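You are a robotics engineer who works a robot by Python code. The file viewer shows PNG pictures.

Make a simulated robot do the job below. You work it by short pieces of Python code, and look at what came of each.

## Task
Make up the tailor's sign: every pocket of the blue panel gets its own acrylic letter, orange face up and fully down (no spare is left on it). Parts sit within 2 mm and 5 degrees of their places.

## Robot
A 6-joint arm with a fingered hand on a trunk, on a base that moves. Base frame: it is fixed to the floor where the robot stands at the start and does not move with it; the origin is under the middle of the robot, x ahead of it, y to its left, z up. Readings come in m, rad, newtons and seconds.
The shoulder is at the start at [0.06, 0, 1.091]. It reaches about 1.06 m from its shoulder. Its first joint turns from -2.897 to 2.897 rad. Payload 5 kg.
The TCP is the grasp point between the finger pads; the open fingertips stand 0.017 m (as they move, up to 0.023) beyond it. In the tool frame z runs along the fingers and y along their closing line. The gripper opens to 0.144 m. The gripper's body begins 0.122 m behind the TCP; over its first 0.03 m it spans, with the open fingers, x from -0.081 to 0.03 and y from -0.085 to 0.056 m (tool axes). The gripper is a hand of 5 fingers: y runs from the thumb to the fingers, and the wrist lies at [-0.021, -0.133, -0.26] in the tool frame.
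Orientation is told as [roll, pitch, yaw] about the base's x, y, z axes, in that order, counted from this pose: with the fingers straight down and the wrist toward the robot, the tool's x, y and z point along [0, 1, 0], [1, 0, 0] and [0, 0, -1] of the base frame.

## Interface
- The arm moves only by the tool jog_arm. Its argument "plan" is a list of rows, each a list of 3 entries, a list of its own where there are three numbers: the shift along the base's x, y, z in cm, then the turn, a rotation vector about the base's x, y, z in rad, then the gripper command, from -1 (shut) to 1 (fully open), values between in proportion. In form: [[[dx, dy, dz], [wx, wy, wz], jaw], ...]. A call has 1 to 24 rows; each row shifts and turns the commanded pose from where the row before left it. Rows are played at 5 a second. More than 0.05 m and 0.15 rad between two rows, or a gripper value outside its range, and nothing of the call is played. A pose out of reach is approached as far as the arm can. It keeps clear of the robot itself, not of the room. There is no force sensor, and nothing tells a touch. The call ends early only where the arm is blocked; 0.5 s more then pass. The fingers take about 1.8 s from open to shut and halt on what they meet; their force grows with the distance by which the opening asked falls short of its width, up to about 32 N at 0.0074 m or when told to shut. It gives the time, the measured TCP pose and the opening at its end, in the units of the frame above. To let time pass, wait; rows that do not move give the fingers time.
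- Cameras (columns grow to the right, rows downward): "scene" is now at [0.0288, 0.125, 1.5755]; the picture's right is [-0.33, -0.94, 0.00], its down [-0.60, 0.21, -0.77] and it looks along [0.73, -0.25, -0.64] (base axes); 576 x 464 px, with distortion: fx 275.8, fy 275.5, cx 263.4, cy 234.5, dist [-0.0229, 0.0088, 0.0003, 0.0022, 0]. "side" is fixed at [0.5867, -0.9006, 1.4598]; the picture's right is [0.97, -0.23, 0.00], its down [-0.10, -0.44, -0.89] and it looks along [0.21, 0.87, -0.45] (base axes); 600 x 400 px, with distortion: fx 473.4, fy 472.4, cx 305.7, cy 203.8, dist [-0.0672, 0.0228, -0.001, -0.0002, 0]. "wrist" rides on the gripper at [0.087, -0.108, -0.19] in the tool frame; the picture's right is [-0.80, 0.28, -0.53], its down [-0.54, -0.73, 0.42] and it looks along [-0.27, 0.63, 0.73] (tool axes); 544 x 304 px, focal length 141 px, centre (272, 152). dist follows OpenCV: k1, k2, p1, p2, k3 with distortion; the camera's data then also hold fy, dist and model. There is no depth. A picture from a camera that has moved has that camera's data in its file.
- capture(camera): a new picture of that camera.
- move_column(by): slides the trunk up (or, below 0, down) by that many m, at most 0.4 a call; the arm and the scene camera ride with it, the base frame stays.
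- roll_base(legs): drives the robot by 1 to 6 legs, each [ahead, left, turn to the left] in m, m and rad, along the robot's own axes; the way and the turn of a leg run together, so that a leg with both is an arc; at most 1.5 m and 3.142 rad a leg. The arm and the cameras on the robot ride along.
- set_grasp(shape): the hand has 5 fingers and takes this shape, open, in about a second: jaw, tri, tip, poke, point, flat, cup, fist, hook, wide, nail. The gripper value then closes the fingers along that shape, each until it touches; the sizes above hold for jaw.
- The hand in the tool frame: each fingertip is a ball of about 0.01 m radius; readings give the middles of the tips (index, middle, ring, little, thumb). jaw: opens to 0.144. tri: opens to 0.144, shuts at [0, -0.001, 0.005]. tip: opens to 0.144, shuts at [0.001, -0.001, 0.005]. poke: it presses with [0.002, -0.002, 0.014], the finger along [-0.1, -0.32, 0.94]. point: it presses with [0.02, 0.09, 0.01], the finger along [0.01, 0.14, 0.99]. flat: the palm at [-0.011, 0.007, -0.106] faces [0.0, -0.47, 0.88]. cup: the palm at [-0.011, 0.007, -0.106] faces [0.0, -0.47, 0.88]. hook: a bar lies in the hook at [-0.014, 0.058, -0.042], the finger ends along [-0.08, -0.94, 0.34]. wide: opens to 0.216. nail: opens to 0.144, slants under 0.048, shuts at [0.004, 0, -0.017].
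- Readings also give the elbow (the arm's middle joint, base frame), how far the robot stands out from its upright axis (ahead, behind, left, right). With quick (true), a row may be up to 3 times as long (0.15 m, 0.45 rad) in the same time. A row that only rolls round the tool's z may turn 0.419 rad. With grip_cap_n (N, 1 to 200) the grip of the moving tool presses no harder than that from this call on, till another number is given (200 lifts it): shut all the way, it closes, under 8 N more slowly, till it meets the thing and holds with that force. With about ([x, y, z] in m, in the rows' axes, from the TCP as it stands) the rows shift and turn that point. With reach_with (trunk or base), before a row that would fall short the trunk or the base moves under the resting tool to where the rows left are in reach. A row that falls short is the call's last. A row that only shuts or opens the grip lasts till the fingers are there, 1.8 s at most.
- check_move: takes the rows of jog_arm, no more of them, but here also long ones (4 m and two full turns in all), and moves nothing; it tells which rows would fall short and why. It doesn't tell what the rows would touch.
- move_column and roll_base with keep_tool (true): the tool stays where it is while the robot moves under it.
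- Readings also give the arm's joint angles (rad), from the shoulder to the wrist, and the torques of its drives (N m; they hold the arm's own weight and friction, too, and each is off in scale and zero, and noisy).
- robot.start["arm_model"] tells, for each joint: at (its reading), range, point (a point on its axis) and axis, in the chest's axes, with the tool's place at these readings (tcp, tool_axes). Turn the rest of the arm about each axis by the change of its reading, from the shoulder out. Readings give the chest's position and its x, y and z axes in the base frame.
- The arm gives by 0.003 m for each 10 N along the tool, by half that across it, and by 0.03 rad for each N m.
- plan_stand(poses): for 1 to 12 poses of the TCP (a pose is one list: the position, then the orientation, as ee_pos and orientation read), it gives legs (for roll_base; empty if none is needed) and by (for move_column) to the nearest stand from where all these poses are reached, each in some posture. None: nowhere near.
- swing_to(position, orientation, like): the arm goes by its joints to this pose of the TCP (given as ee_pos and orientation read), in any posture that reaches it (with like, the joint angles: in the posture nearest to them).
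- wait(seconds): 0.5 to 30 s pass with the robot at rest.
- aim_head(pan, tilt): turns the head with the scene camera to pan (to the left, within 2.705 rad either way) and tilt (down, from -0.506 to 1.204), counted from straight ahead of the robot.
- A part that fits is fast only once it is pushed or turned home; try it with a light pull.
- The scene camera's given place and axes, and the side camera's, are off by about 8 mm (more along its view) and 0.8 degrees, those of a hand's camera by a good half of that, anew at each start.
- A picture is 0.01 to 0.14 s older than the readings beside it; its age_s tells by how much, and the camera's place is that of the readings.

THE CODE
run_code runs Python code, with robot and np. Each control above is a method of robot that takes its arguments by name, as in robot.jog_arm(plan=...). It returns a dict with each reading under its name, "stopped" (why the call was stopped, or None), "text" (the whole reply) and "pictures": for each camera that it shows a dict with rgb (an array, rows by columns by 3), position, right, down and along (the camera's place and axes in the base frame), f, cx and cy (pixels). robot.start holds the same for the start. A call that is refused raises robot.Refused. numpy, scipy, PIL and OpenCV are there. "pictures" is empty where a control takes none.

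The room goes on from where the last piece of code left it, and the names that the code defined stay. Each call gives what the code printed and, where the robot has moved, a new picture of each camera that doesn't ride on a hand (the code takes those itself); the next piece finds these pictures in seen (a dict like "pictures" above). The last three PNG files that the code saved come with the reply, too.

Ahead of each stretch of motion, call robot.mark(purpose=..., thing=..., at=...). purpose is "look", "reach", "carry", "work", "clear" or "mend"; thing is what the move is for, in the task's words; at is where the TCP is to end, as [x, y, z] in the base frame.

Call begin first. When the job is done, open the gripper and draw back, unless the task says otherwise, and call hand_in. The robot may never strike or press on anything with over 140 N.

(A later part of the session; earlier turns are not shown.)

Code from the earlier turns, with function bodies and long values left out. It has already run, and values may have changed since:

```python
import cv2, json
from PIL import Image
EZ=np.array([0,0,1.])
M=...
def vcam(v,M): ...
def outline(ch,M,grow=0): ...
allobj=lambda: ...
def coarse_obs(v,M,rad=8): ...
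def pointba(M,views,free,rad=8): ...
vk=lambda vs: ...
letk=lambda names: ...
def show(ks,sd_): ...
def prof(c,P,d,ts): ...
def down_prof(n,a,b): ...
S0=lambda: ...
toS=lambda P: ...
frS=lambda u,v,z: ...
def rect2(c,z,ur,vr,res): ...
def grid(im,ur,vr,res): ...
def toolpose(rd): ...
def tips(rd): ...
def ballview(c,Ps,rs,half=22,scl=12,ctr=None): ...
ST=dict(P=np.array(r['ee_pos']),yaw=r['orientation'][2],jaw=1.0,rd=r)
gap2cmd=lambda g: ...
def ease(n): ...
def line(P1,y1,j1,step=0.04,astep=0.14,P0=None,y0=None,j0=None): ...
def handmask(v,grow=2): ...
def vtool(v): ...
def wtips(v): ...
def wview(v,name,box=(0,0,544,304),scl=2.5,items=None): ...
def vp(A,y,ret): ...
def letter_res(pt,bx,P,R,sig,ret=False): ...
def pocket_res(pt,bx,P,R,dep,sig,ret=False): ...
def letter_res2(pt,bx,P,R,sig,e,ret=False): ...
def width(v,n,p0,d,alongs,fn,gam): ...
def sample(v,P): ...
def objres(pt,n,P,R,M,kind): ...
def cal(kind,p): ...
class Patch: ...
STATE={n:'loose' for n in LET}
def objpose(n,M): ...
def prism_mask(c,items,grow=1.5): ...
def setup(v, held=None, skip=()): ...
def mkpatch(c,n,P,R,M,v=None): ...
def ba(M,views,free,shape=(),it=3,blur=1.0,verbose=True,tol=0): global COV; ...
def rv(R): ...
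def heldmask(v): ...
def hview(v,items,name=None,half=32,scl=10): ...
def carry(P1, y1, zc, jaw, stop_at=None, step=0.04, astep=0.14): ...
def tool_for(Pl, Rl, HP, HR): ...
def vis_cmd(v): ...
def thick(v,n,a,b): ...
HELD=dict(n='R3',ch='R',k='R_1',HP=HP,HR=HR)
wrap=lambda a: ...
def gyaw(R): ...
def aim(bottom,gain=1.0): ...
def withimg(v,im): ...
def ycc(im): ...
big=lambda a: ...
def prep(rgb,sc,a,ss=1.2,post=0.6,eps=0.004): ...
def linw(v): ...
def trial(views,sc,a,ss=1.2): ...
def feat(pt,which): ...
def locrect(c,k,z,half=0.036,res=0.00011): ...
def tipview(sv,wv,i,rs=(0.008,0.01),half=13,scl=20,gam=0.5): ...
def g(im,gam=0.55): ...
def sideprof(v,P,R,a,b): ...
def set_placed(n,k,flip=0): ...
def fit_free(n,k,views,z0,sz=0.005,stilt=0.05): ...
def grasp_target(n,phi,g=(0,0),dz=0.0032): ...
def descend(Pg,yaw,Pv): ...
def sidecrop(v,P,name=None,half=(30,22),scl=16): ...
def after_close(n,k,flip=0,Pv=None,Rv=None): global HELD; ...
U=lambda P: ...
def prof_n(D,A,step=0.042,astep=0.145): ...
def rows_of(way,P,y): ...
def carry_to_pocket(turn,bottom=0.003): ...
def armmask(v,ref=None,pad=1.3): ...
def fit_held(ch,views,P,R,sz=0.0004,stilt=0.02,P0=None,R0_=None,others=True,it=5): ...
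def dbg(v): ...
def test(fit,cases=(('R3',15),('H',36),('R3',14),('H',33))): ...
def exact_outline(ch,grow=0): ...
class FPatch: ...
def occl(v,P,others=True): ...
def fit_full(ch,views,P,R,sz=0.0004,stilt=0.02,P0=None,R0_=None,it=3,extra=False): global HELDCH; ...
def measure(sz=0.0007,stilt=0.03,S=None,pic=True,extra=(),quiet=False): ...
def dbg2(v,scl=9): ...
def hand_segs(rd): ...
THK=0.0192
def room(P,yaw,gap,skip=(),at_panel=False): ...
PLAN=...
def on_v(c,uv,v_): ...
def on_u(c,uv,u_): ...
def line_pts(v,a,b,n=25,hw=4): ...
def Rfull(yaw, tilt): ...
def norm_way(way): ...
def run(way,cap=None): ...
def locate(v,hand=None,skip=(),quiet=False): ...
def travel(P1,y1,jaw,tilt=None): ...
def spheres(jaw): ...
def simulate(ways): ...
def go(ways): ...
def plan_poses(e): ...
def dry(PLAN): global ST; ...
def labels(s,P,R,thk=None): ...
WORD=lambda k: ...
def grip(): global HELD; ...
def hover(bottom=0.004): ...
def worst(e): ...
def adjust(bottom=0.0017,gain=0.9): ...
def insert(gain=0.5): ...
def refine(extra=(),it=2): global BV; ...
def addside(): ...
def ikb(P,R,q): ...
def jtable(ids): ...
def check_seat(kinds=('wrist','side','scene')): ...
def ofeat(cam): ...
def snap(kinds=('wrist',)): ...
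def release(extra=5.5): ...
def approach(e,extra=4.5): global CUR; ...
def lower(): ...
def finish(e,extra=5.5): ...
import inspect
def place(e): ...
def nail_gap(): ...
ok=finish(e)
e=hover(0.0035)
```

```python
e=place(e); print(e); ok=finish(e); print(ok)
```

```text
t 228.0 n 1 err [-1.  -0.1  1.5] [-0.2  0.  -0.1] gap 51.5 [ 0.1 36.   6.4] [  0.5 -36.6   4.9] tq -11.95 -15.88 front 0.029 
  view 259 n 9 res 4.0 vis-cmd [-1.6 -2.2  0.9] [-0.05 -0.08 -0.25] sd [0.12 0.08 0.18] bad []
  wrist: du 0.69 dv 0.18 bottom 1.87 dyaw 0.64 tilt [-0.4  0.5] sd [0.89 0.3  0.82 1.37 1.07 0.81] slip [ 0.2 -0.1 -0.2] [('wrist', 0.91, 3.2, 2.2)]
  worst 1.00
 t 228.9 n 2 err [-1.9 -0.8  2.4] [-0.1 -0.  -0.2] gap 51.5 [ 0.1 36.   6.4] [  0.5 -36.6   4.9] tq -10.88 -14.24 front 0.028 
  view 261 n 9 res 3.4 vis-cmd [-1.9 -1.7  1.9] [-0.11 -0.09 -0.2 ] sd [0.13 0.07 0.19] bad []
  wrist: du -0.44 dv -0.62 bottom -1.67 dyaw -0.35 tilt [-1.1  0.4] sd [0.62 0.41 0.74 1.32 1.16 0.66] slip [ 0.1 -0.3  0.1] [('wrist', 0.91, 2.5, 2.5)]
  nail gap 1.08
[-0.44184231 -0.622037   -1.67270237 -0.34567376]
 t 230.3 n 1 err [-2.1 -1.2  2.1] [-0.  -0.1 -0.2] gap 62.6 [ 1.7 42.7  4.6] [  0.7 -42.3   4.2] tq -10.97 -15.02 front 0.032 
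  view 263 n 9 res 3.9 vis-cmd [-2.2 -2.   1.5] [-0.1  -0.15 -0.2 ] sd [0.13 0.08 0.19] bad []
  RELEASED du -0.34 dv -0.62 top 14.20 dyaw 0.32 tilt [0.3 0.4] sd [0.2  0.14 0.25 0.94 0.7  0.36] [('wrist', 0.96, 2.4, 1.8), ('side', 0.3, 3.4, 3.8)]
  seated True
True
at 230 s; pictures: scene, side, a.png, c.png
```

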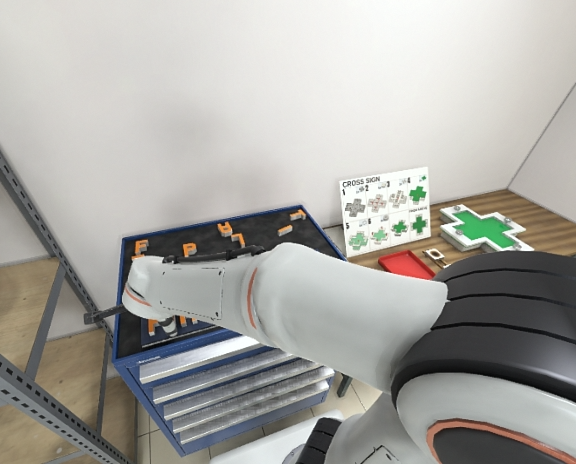

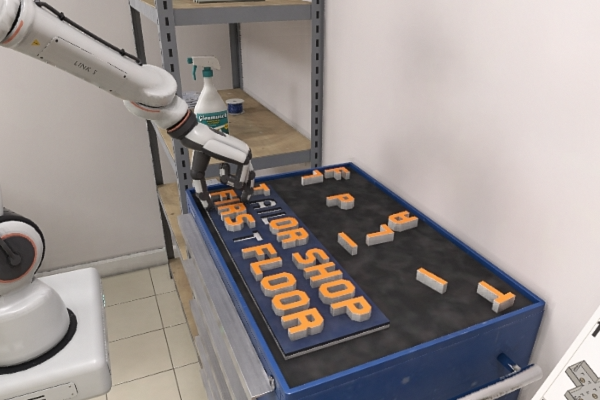

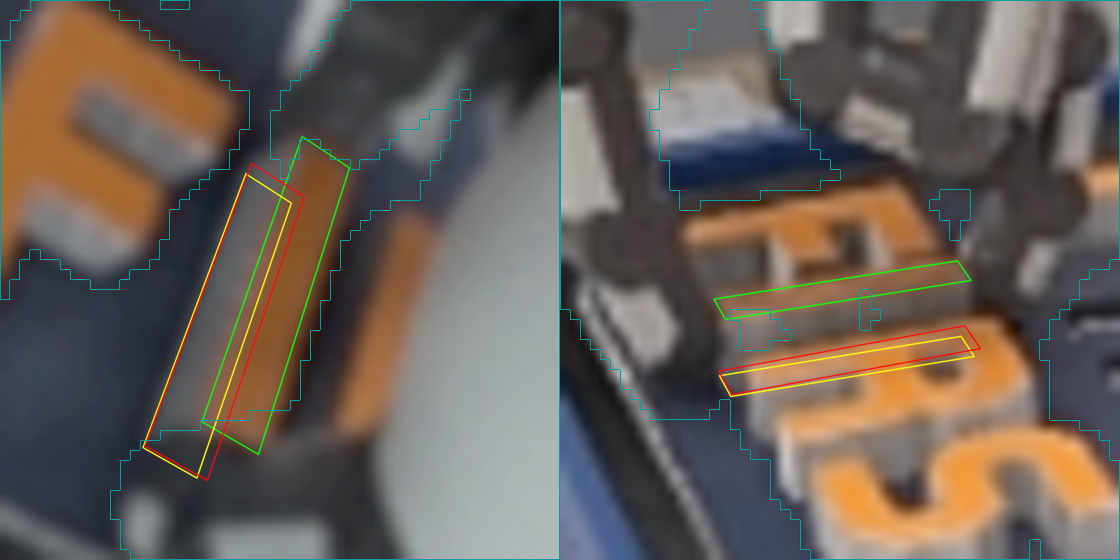

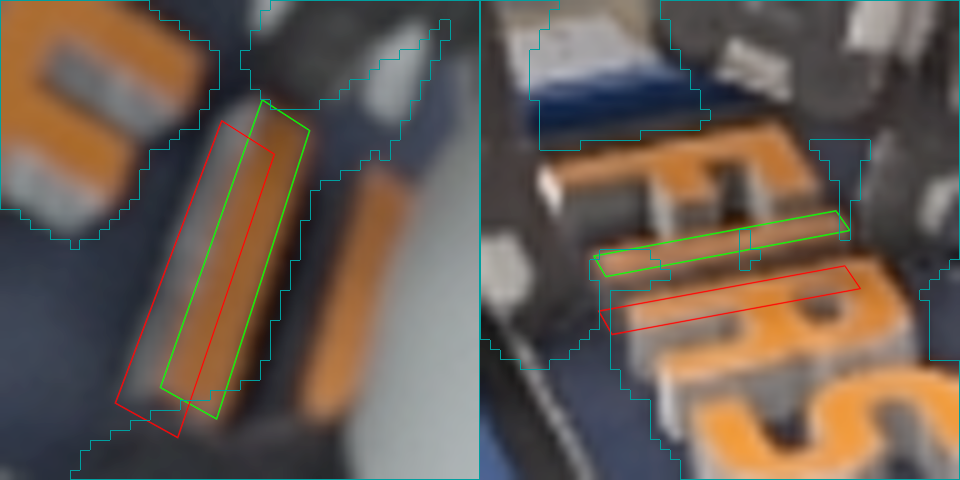

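```python
CZ=np.array([0,0,0.0047])
print(PLAN[14]); approach(PLAN[14])
```

```text
('A', 'A_1', 90, (0, 0), 39.2, 0, -84)
A -> A_1 room [(50.0, 'L3'), (40.9, 'L3')]
  sim {'err': 0.0, 'smin': 0.068, 'dq': 0.15, 'vmax': 0.3349, 'umin': -0.303}
 t 234.8 n 18 err [-1.   0.   2.8] [-0.2  0.1  0.1] gap 43.3 [-0.1 32.4  6.6] [ -0.1 -32.8   4.4] tq -32.08 -15.49 front 0.329 
  view 265 n 5 res 2.5 vis-cmd [-1.9 -0.7  1.8] [-0.29  0.11 -0.08] sd [0.14 0.15 0.23] bad []
  letter vs model [ 0.15 -0.08  0.  ] -0.15 [('wrist', 0.72, 3.2, 2.9)]
  sim {'err': 0.0, 'smin': 0.08, 'dq': 0.03, 'vmax': 0.3344, 'umin': -0.178}
 t 235.8 n 3 err [-1.4  0.3  1.6] [-0.2  0.1  0.1] gap 43.3 [-0.1 32.4  6.6] [ -0.1 -32.8   4.4] tq -31.89 -14.83 front 0.328 
  view 266 n 4 res 2.8 vis-cmd [-2.5  0.3  1.6] [-0.22  0.05 -0.03] sd [0.15 0.18 0.26] bad []
  to target (tool axes) [0.  1.1 0.4]
at 236 s; pictures: scene, side
```

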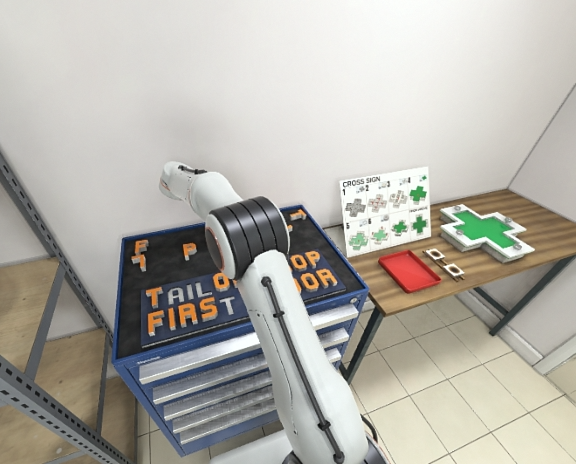

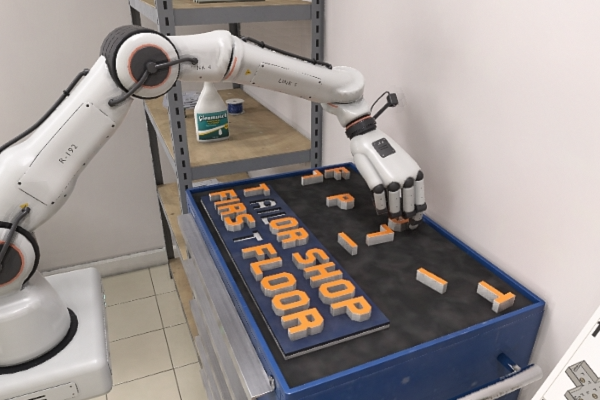

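```python
CUR['er']=CUR['er']*np.array([1,1,0])
grip(); e=hover(0.0035); print(e, nail_gap()*1000)
```

```text
t 237.1 n 2 err [-2.   0.1  1.6] [-0.2  0.1  0.1] gap 38.7 [ 1.  29.3  5.2] [ -0.2 -27.    3.9] tq -32.48 -15.56 front 0.328 
  view 268 n 3 res 2.1 vis-cmd [-2.2  0.1  1.2] [-0.27  0.11 -0.11] sd [0.22 0.21 0.29] bad []
  moved (tool axes) [ 0.07  2.47 -0.28] [ 0.12 -0.22 -0.58] [('wrist', 0.75, 3.1, 2.7), ('side', 0.27, 5.7, 6.6)]
  in hand [ 0.88  2.36 -0.37]
  room at pocket [(42.6, 'R2'), (6.6, 'T2')]
  sim {'err': 0.0, 'smin': 0.059, 'dq': 0.35, 'vmax': 0.3346, 'umin': -0.244}
 t 240.6 n 15 err [-1.9 -1.3  2.2] [-0.4 -0.2 -0.3] gap 38.4 [ 0.2 29.3  5.2] [ -0.2 -27.    3.9] tq -22.13 -16.84 front 0.225 
 t 243.9 n 15 err [-4.1 -2.1  2.4] [ 0.1  0.2 -0.4] gap 37.3 [ 0.2 29.3  5.2] [ -0.2 -27.    3.9] tq -26.15 -13.7 front 0.181 
  view 270 n 9 res 4.1 vis-cmd [-3.6 -2.1  1.5] [-0.07  0.11 -0.42] sd [0.03 0.02 0.08] bad []
  wrist: du 2.04 dv -1.43 bottom 3.85 dyaw -0.37 tilt [-1.7 -1.6] sd [0.11 0.26 0.36 0.59 0.66 0.38] slip [0.5 0.3 0.3] [('wrist', 0.74, 2.9, 1.8)]
[ 2.04461632 -1.43235346  3.84670402 -0.36856908] 4.797213463428078
at 244 s; pictures: scene, side, b.png, a.png
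```

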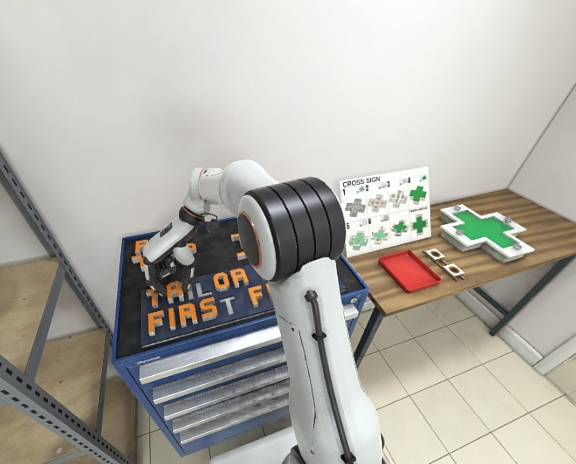

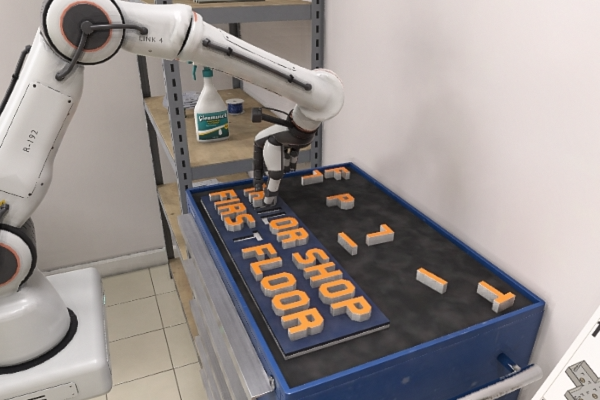

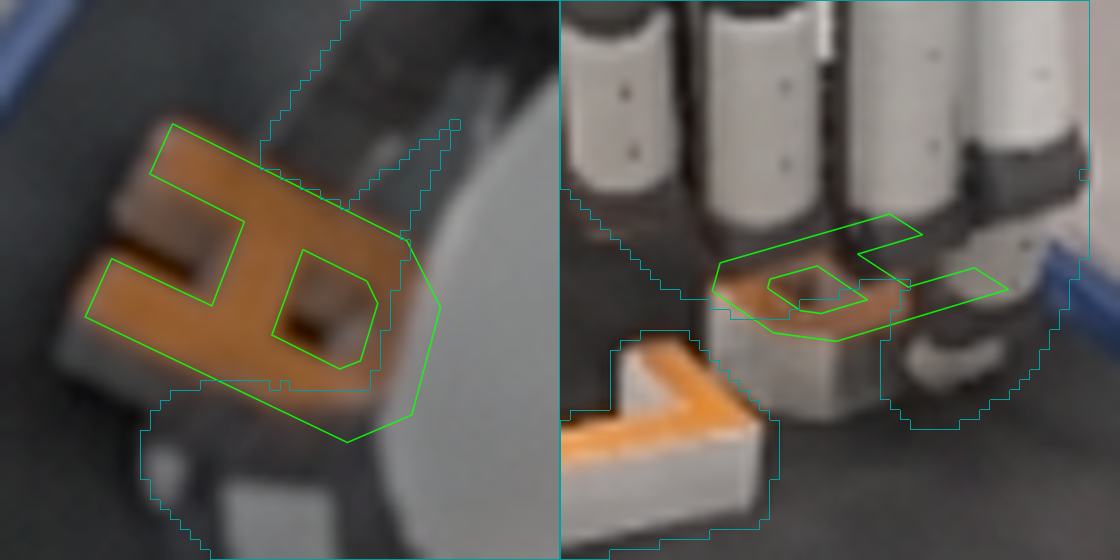

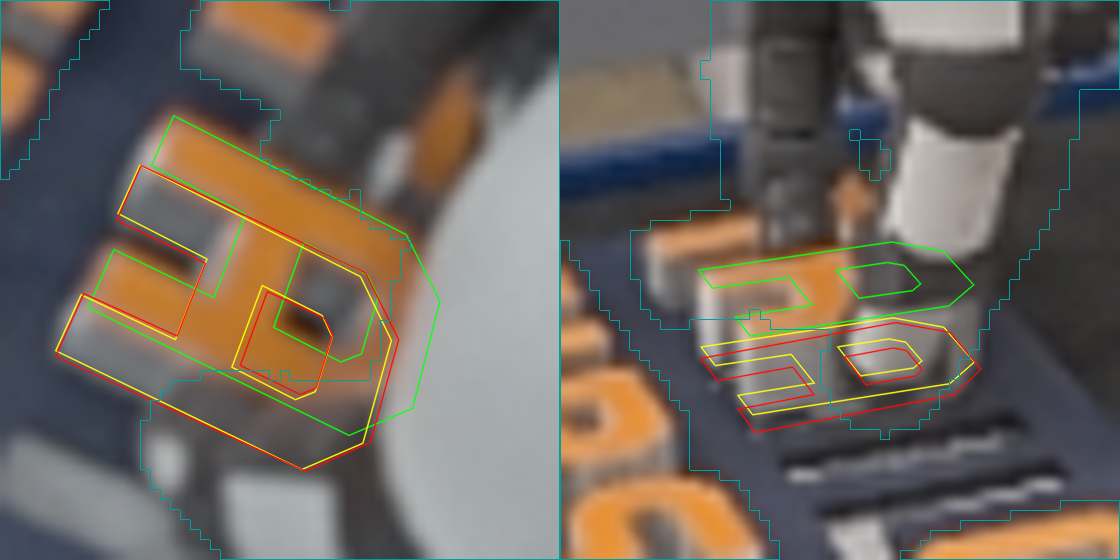

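```python
def level_step(bottom,dt,gain=0.9,gy=0.9):
    h=HELD;e=h['e'];Pk,Rk=objpose(h['k'],M);t1=np.array(ST['tilt'],float)+dt;y1=ST['yaw']-np.radians(e[3])*gy
    dR=Rfull(y1,t1)@Rfull(ST['yaw'],ST['tilt']).T;b=h['Pl']-h['Rl'][:,2]*THK;r=b-h['Pv']
    print('  tilt after',(np.degrees(np.cross(EZ,(dR@h['Rl'])[:,2]))@Rk)[:2].round(2))
    dP=Rk@np.array([-e[0]*gain/1000,-e[1]*gain/1000,bottom-e[2]/1000])-(dR-np.eye(3))@r
    return ST['P']+dP,y1,t1
HELD['HP']=HELD['Rv'].T@(HELD['Pl']-HELD['Pv']); HELD['HR']=HELD['Rv'].T@HELD['Rl']
P1,y1,t1=level_step(0.0019,np.array([-1.6,1.0])); print((P1-ST['P'])*1000,np.degrees(y1-ST['yaw']),t1)
tl_=(np.degrees(np.cross(EZ,(Rfull(y1,t1)@Rfull(ST['yaw'],ST['tilt']).T@HELD['Rl'])[:,2]))@objpose('A_1',M)[1])[:2]
assert np.abs(tl_).max()<0.9
run([(P1,y1,-1.0,t1)]); e=measure(quiet=True,sz=0.001); print(e,worst(e),nail_gap()*1000)
```

```text
tilt after [-0.1  -0.57]
[ 0.50847493  1.63401007 -1.9513177 ] 0.3317121691304539 [10.4  1. ]
 t 244.5 n 1 err [-2.9  0.   1.9] [ 0.  -0.1 -0.1] gap 37.3 [ 0.2 29.3  5.2] [ -0.2 -27.    3.9] tq -25.8 -13.98 front 0.176 
  view 272 n 9 res 3.4 vis-cmd [-3.2 -2.   1.4] [-0.15 -0.28 -0.07] sd [0.03 0.02 0.08] bad []
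  wrist: du 0.28 dv 0.35 bottom 1.71 dyaw 0.08 tilt [ 0.5 -1.2] sd [0.1  0.28 0.43 0.47 0.66 0.38] slip [-0.1 -0.  -0.1] [('wrist', 0.73, 2.0, 1.7)]
[0.28074975 0.34866919 1.70818266 0.08236251] 0.37684413247542015 2.4842041630485783
at 244 s; pictures: scene, side, a.png
```

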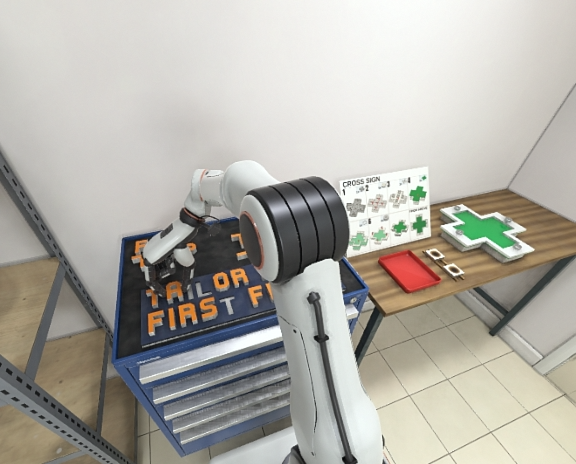

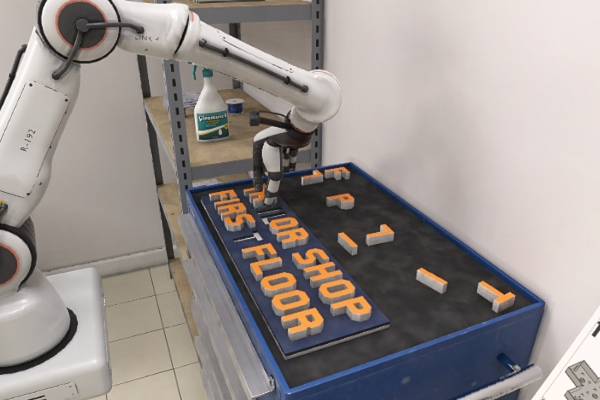

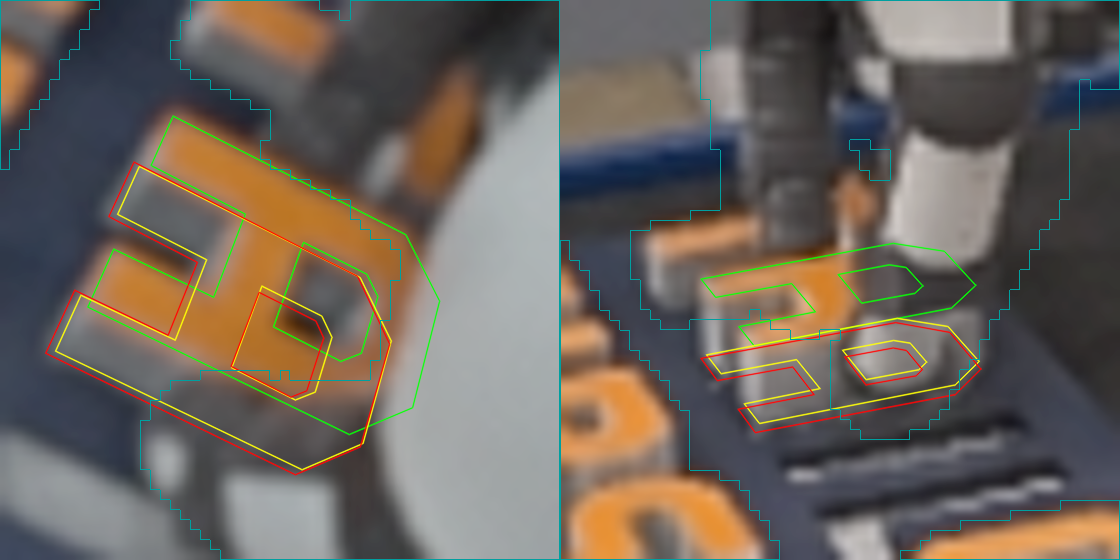

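```python
P1,y1=aim(0,0.5); z0=ST['P'][2]; P1[2]=z0-0.0033
run([(np.r_[P1[:2],z0+(P1[2]-z0)*0.35],y1,-1.0),(P1,y1,-1.0)]); e=measure(quiet=True,sz=0.0015); print(e,worst(e),nail_gap()*1000)
if e[2]<-0.5 and worst(e)<0.8:
    ok=release(5.5); print(ok)
```

```text
t 245.1 n 2 err [-2.7 -1.1  1.8] [ 0.1 -0.1 -0.1] gap 37.3 [-0.1 27.9  5.4] [  1.1 -27.4   3.9] tq -24.21 -14.15 front 0.176 
  view 274 n 9 res 3.2 vis-cmd [-3.1 -1.8  1.5] [-0.02 -0.12 -0.02] sd [0.03 0.02 0.08] bad []
  wrist: du 0.06 dv 0.13 bottom -1.07 dyaw -0.22 tilt [2.2 0.3] sd [0.1  0.2  0.33 0.54 0.65 0.41] slip [ 0.5 -0.8  0.3] [('wrist', 0.75, 2.4, 1.8)]
[ 0.05524875  0.13492575 -1.07100668 -0.22150394] 0.2106988208265399 -0.6899216434770733
 t 246.4 n 1 err [-3.3 -0.4  1. ] [-0.1 -0.2 -0.1] gap 43.4 [-0.9 31.6  6.4] [  1.5 -33.3   3.7] tq -24.71 -13.26 front 0.177 
  view 276 n 9 res 3.4 vis-cmd [-2.3 -1.2  1.2] [-0.18 -0.25 -0.04] sd [0.03 0.02 0.08] bad []
  RELEASED du -0.24 dv -0.48 top 14.56 dyaw -0.06 tilt [ 0.1 -0.1] sd [0.1  0.24 0.41 0.61 0.63 0.34] [('wrist', 0.82, 2.1, 1.8)]
True
at 246 s; pictures: scene, side, a.png, c.png
```

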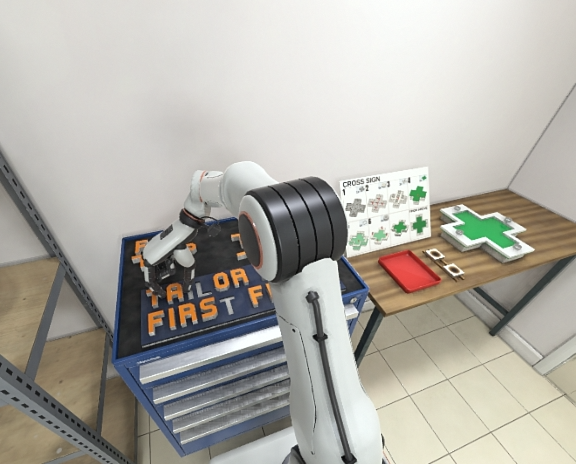

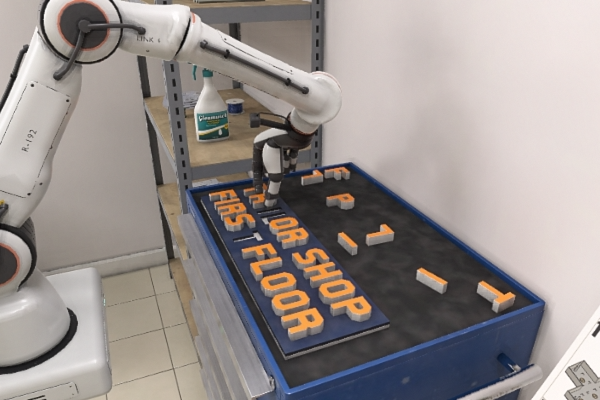

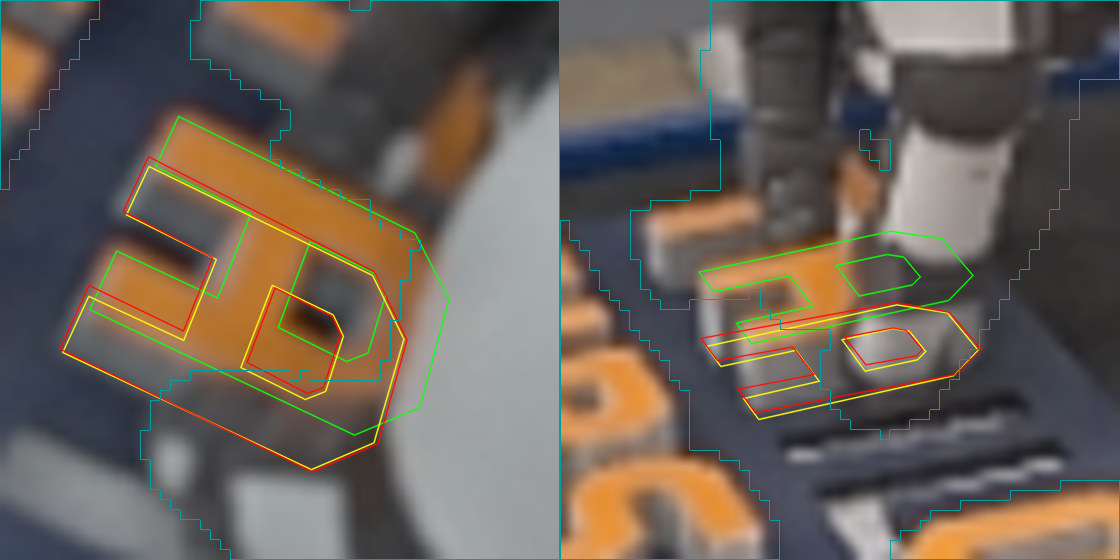

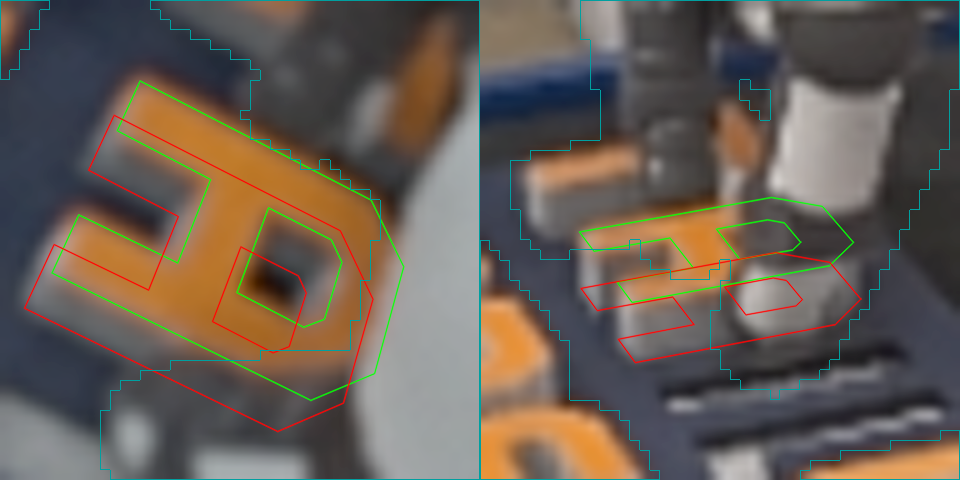

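```python
CZ=np.array([0,0.0012,0.0045])
print(PLAN[15]); approach(PLAN[15],extra=9)
```

```text
('L3', 'L_1', -90, (-12.45, -2), 11.2, 0, 86)
L3 -> L_1 room [(53.1, 'I3'), (58.5, 'I3')]
  sim {'err': 0.0, 'smin': 0.065, 'dq': 0.11, 'vmax': 0.2913, 'umin': -0.247}
 t 249.9 n 15 err [-5.3 -2.6  2.6] [ 0.1  0.1 -0.2] gap 21.4 [ 0.4 20.6  5.5] [  0.1 -22.4   3.3] tq -32.47 -14.59 front 0.296 
  view 278 n 22 res 4.1 vis-cmd [-3.4 -3.2  1.3] [ 0.14  0.23 -0.11] sd [0.02 0.03 0.1 ] bad [('I_1', 26), ('L_1', 17)]
  letter vs model [-0.7  -0.35  0.  ] -0.07 [('wrist', 0.86, 4.5, 2.3)]
  sim {'err': 0.0, 'smin': 0.069, 'dq': 0.02, 'vmax': 0.2918, 'umin': -0.011}
 t 250.8 n 3 err [-3.6 -1.   3.1] [ 0.2  0.2 -0.1] gap 21.4 [ 0.4 20.6  5.5] [  0.1 -22.4   3.3] tq -34.12 -13.93 front 0.297 
  view 279 n 21 res 4.4 vis-cmd [-3.3 -3.3  1.1] [ 0.2   0.42 -0.16] sd [0.02 0.03 0.09] bad [('I_1', 22), ('L_1', 15)]
  to target (tool axes) [-0.2  0.8  0.1]
at 251 s; pictures: scene, side
```

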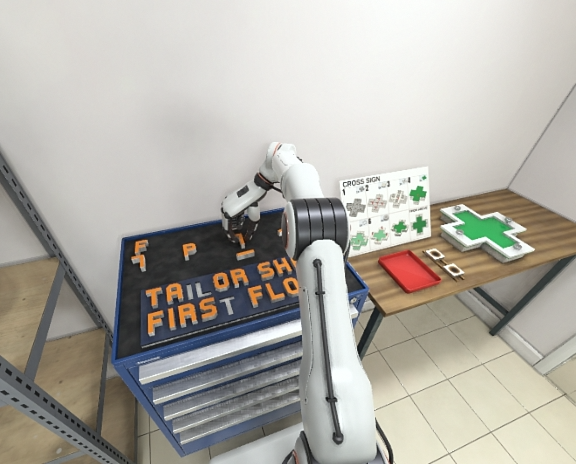

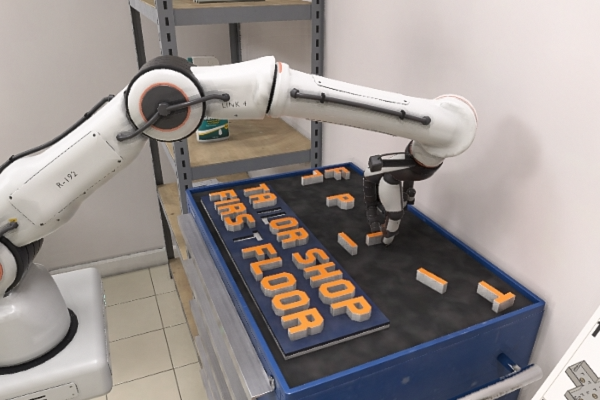

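```python
CUR['er']=CUR['er']*np.array([1,1,0])
grip()
```

```text
t 252.1 n 1 err [-3.5 -0.7  2.9] [ 0.1  0.1 -0.1] gap 8.4 [ 1.9 13.1  6.4] [  0.4 -13.3   4. ] tq -33.81 -14.05 front 0.297 
  view 281 n 20 res 4.3 vis-cmd [-3.2 -3.  -0. ] [ 0.19  0.37 -0.17] sd [0.02 0.03 0.09] bad [('I_1', 18)]
  moved (tool axes) [ 1.31 -0.16  0.  ] [-0.08 -0.02  2.74] [('wrist', 0.74, 5.1, 4.4)]
  in hand [ 2.93 14.12 -1.32]
at 252 s; pictures: scene, side, b.png
```

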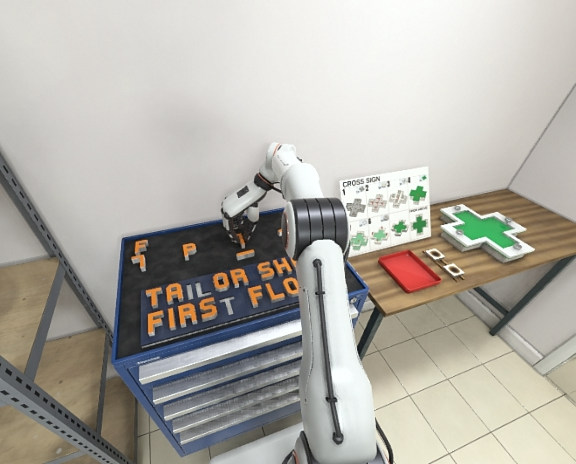

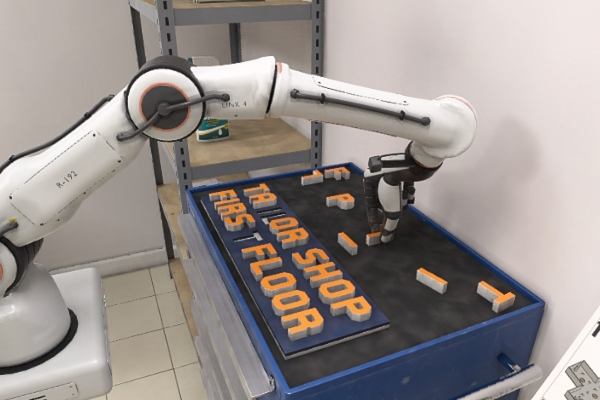

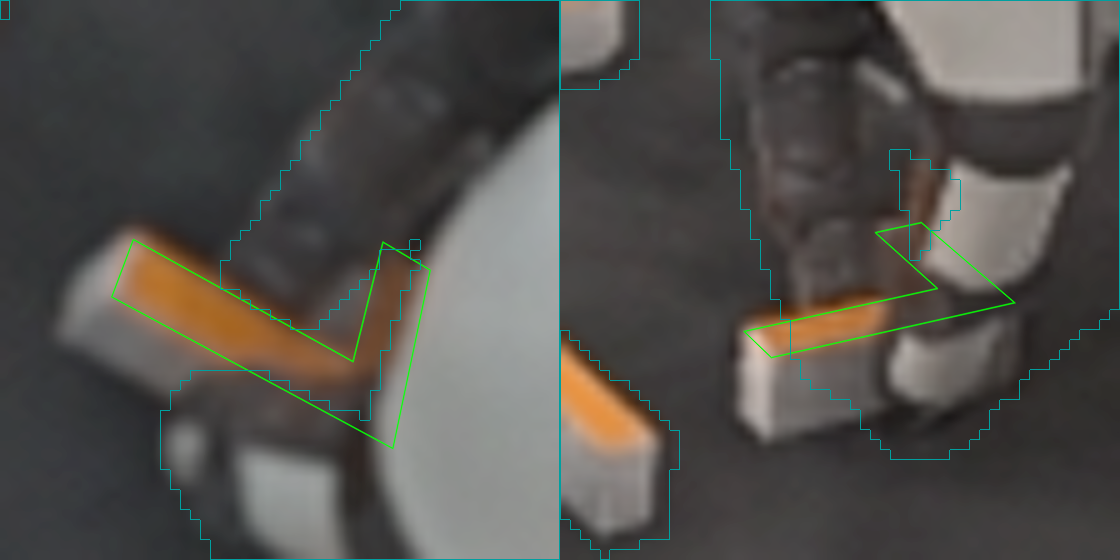

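```python
h=HELD;P,R=objpose('L3',M)
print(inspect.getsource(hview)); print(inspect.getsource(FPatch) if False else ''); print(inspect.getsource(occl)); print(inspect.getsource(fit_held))
v0=CUR['S']['wrist']
ims=[hview(v0,[('L',P,R,0,(255,0,0))],None,28,10),hview(h['S']['wrist'],[('L',P,R,0,(255,0,0)),('L',h['Pl'],h['Rl'],0,(0,255,0))],None,28,10)]
Image.fromarray(np.hstack(ims)).save('a.png')
ims=[hview(CUR['S']['side'],[('L',P,R,0,(255,0,0))],None,28,10),hview(h['S']['side'],[('L',P,R,0,(255,0,0)),('L',h['Pl'],h['Rl'],0,(0,255,0))],None,28,10)]
Image.fromarray(np.hstack(ims)).save('b.png')
```

```text
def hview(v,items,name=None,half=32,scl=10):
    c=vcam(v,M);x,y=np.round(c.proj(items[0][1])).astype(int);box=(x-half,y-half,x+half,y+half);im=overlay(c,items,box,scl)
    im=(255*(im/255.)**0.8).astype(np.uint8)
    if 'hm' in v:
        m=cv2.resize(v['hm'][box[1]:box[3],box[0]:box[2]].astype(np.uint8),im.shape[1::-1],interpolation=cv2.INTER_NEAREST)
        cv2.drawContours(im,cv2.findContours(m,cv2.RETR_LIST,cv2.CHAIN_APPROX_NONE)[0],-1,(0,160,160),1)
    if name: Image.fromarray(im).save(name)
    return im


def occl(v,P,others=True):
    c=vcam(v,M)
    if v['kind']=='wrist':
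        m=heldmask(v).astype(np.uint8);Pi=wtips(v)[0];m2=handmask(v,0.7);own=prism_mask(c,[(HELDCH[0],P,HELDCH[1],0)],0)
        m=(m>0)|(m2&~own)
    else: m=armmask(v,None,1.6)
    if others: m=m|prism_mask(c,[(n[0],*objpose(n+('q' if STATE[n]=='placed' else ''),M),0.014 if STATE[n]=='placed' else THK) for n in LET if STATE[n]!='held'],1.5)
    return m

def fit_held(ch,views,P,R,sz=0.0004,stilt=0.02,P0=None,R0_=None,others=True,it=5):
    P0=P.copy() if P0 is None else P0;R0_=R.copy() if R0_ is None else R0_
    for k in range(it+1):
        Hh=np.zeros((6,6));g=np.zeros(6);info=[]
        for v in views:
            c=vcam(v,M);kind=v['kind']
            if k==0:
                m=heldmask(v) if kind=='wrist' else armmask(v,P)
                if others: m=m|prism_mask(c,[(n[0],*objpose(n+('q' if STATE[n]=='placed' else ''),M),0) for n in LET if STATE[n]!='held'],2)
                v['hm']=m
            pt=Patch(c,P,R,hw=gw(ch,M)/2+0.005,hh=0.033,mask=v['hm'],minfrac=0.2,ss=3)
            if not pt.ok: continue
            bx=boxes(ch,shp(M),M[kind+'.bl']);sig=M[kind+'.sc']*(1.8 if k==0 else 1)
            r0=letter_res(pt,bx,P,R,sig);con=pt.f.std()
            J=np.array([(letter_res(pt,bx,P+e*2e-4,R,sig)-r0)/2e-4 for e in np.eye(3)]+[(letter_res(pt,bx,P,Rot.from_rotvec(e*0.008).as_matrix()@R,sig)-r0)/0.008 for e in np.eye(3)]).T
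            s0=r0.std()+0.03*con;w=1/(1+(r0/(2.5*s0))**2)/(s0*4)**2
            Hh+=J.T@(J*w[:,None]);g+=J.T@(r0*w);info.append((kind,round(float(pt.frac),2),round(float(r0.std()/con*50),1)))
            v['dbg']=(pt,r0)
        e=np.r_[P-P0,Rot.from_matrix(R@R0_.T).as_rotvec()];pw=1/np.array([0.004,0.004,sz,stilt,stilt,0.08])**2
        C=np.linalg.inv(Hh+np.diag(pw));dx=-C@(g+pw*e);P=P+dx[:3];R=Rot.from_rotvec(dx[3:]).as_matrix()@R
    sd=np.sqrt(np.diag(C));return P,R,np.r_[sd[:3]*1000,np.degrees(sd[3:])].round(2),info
at 252 s; pictures: a.png, b.png
```

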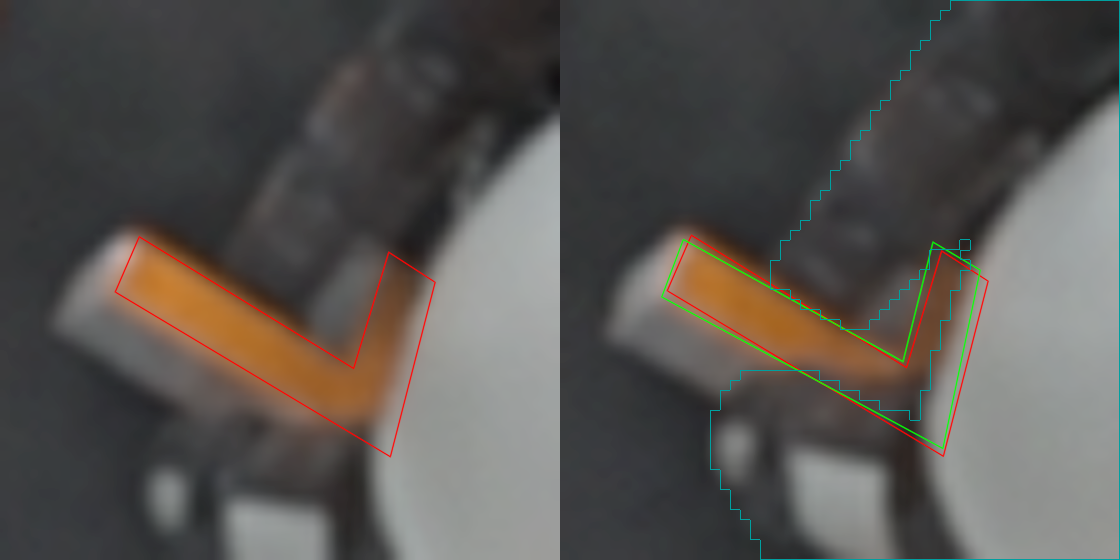

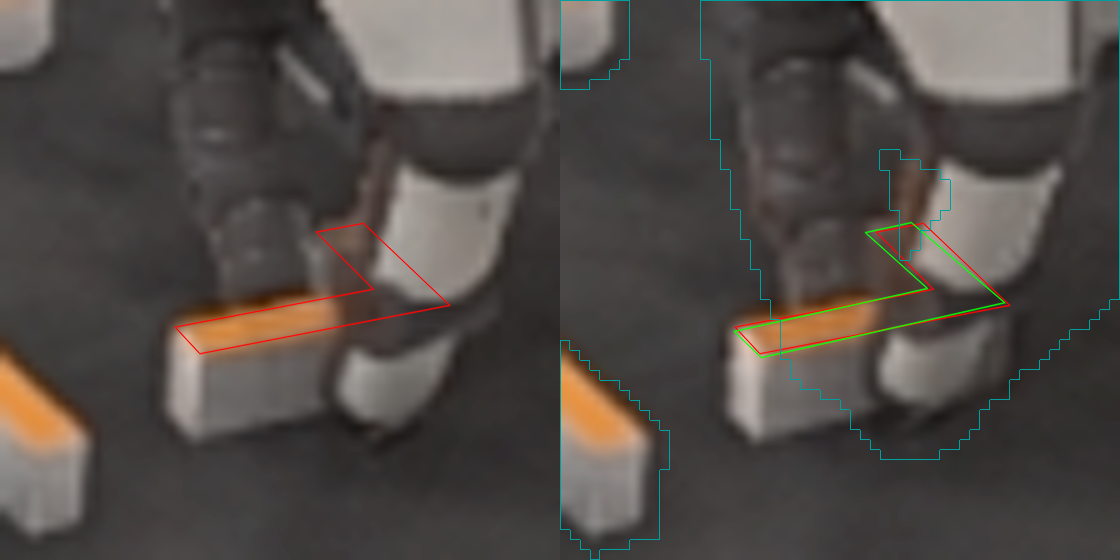

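```python
_heldmask=heldmask; XMASK=None
def heldmask(v):
    m=_heldmask(v)
    return m if XMASK is None else (m|XMASK)
YAWP=0.08
src=inspect.getsource(fit_full).replace('stilt,stilt,0.08,','stilt,stilt,YAWP,'); exec(src)
src2=inspect.getsource(fit_held).replace('stilt,stilt,0.08]','stilt,stilt,YAWP]'); exec(src2)
# pre-grip pose, with the whole letter in sight
STATE['L3']='held'
a0=fit_full('L',[CUR['hv']],P,R,0.0001,0.002); print('hover view',((a0[0]-P)*1000).round(2),rv(a0[1]@R.T).round(2),a0[2],a0[3])
a1=fit_full('L',[v0],P,R,0.0001,0.002); print('pre-grip',((a1[0]-P)*1000).round(2),rv(a1[1]@R.T).round(2),a1[2],a1[3])
vw=h['S']['wrist'];x,y=np.round(vcam(vw,M).proj(P)).astype(int)
def cropmask(polys,x,y,half=28,scl=10):
    m=np.zeros(vw['cam'].rgb.shape[:2],np.uint8)
    for p in polys: cv2.fillPoly(m,[np.round((np.array(p,float)/scl+[x-half-0.5,y-half-0.5])*16).astype(np.int32)],1,shift=4)
    return m>0
XMASK=cropmask([[(150,372),(215,358),(262,352),(275,300),(230,280),(215,260),(400,100),(560,100),(560,560),(150,560)]],x,y)
for yp in (0.08,0.01):
    YAWP=yp
    a2=fit_full('L',[vw],a1[0],a1[1],0.0001,0.003,it=4); print('gripped',yp,((a2[0]-P)*1000).round(2),rv(a2[1]@R.T).round(2),a2[2],a2[3])
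Image.fromarray(np.hstack([hview(v0,[('L',a1[0],a1[1],0,(0,255,0))],None,28,10),hview(vw,[('L',a2[0],a2[1],0,(0,255,0))],None,28,10)])).save('a.png')
```

```text
hover view [-0.7  -0.35  0.  ] [-0.   -0.   -0.07] [0.25 0.17 0.1  0.11 0.11 0.5 ] [('wrist', 0.86, 4.5, 2.3)]
pre-grip [-0.86 -1.01  0.  ] [ 0.    0.   -0.58] [0.25 0.22 0.1  0.11 0.11 0.61] [('wrist', 0.79, 3.7, 2.5)]
gripped 0.08 [-0.81 -1.    0.  ] [-0.01  0.    0.6 ] [0.38 0.43 0.1  0.17 0.17 1.11] [('wrist', 0.36, 2.8, 2.2)]
gripped 0.01 [-0.65 -1.35  0.  ] [-0.01 -0.   -0.3 ] [0.22 0.25 0.1  0.17 0.17 0.49] [('wrist', 0.36, 2.8, 2.2)]
at 252 s; pictures: a.png
```

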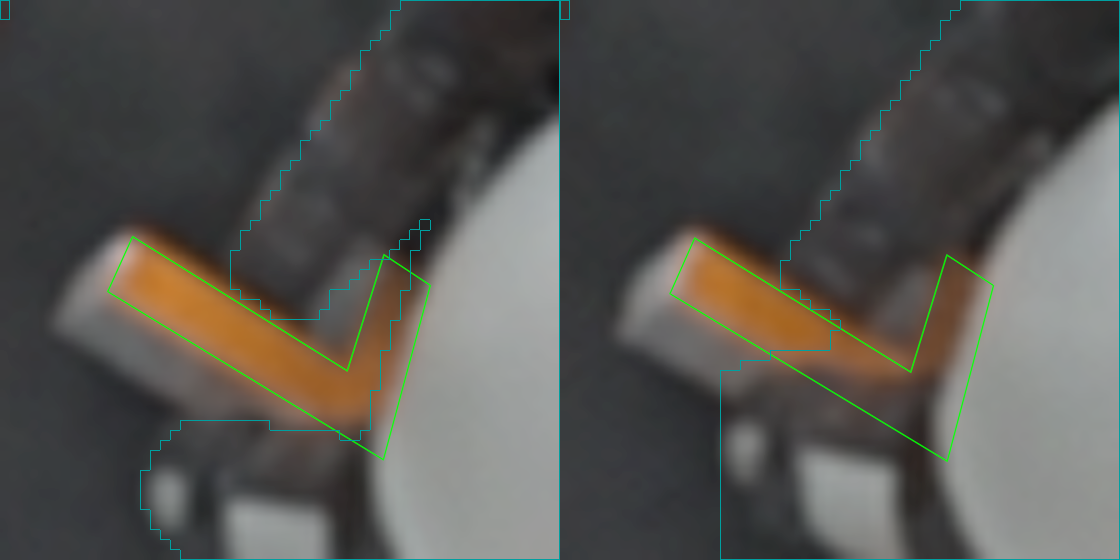

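```python
Pv0,Rv0=CUR['Pv'],CUR['Rv']
HPa=Rv0.T@(a1[0]-Pv0);HPb=h['Rv'].T@(a2[0]-h['Pv']);print(HPa*1000,HPb*1000, rv(Rv0.T@a1[1]@(h['Rv'].T@a2[1]).T))
# take the middle height, and refit the picture with the letter shut in the fingers
dz=(HPa[2]-HPb[2])/2; YAWP=0.01
a3=fit_full('L',[vw],a2[0]-[0,0,dz],a2[1],0.00005,0.003,it=4)
h['HP']=h['Rv'].T@(a3[0]-h['Pv']);h['HR']=h['Rv'].T@a3[1];print(h['HP']*1000)
YAWP=0.012
e=hover(0.004); print(e, nail_gap()*1000)
```

```text
[ 2.46569423 13.64154183 -0.14989161] [ 2.41630157 13.0067935  -1.32628107] [ 0.00850448 -0.04415124  0.28718972]
[ 2.22774289 13.48322929 -0.73514734]
  room at pocket [(15.2, 'A'), (18.2, 'O3')]
  sim {'err': 0.0, 'smin': 0.062, 'dq': 0.41, 'vmax': 0.2918, 'umin': -0.317}
 t 255.6 n 15 err [-2.3 -0.1  1.8] [ 0.2  0.  -0.3] gap 8.3 [ 1.9 13.1  6.4] [  0.4 -13.3   4. ] tq -18.7 -16.72 front 0.181 
 t 258.9 n 15 err [-3.5  0.1  1.2] [-0.3  0.1 -0.2] gap 8.6 [ 1.9 13.1  6.4] [  1.  -13.6   3.8] tq -23.75 -12.67 front 0.142 
  view 283 n 17 res 4.7 vis-cmd [-3.3 -0.4  1.6] [-0.44  0.16 -0.27] sd [0.04 0.03 0.06] bad [('I_1', 16)]
  wrist: du -0.29 dv -0.30 bottom 4.32 dyaw -0.50 tilt [0.6 0.3] sd [0.41 0.63 0.93 1.53 1.38 0.64] slip [0.4 0.2 0.1] [('wrist', 0.36, 2.2, 2.5)]
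[-0.2910495  -0.29843786  4.31685031 -0.49795377] 6.827902225727413
at 259 s; pictures: scene, side, a.png
```

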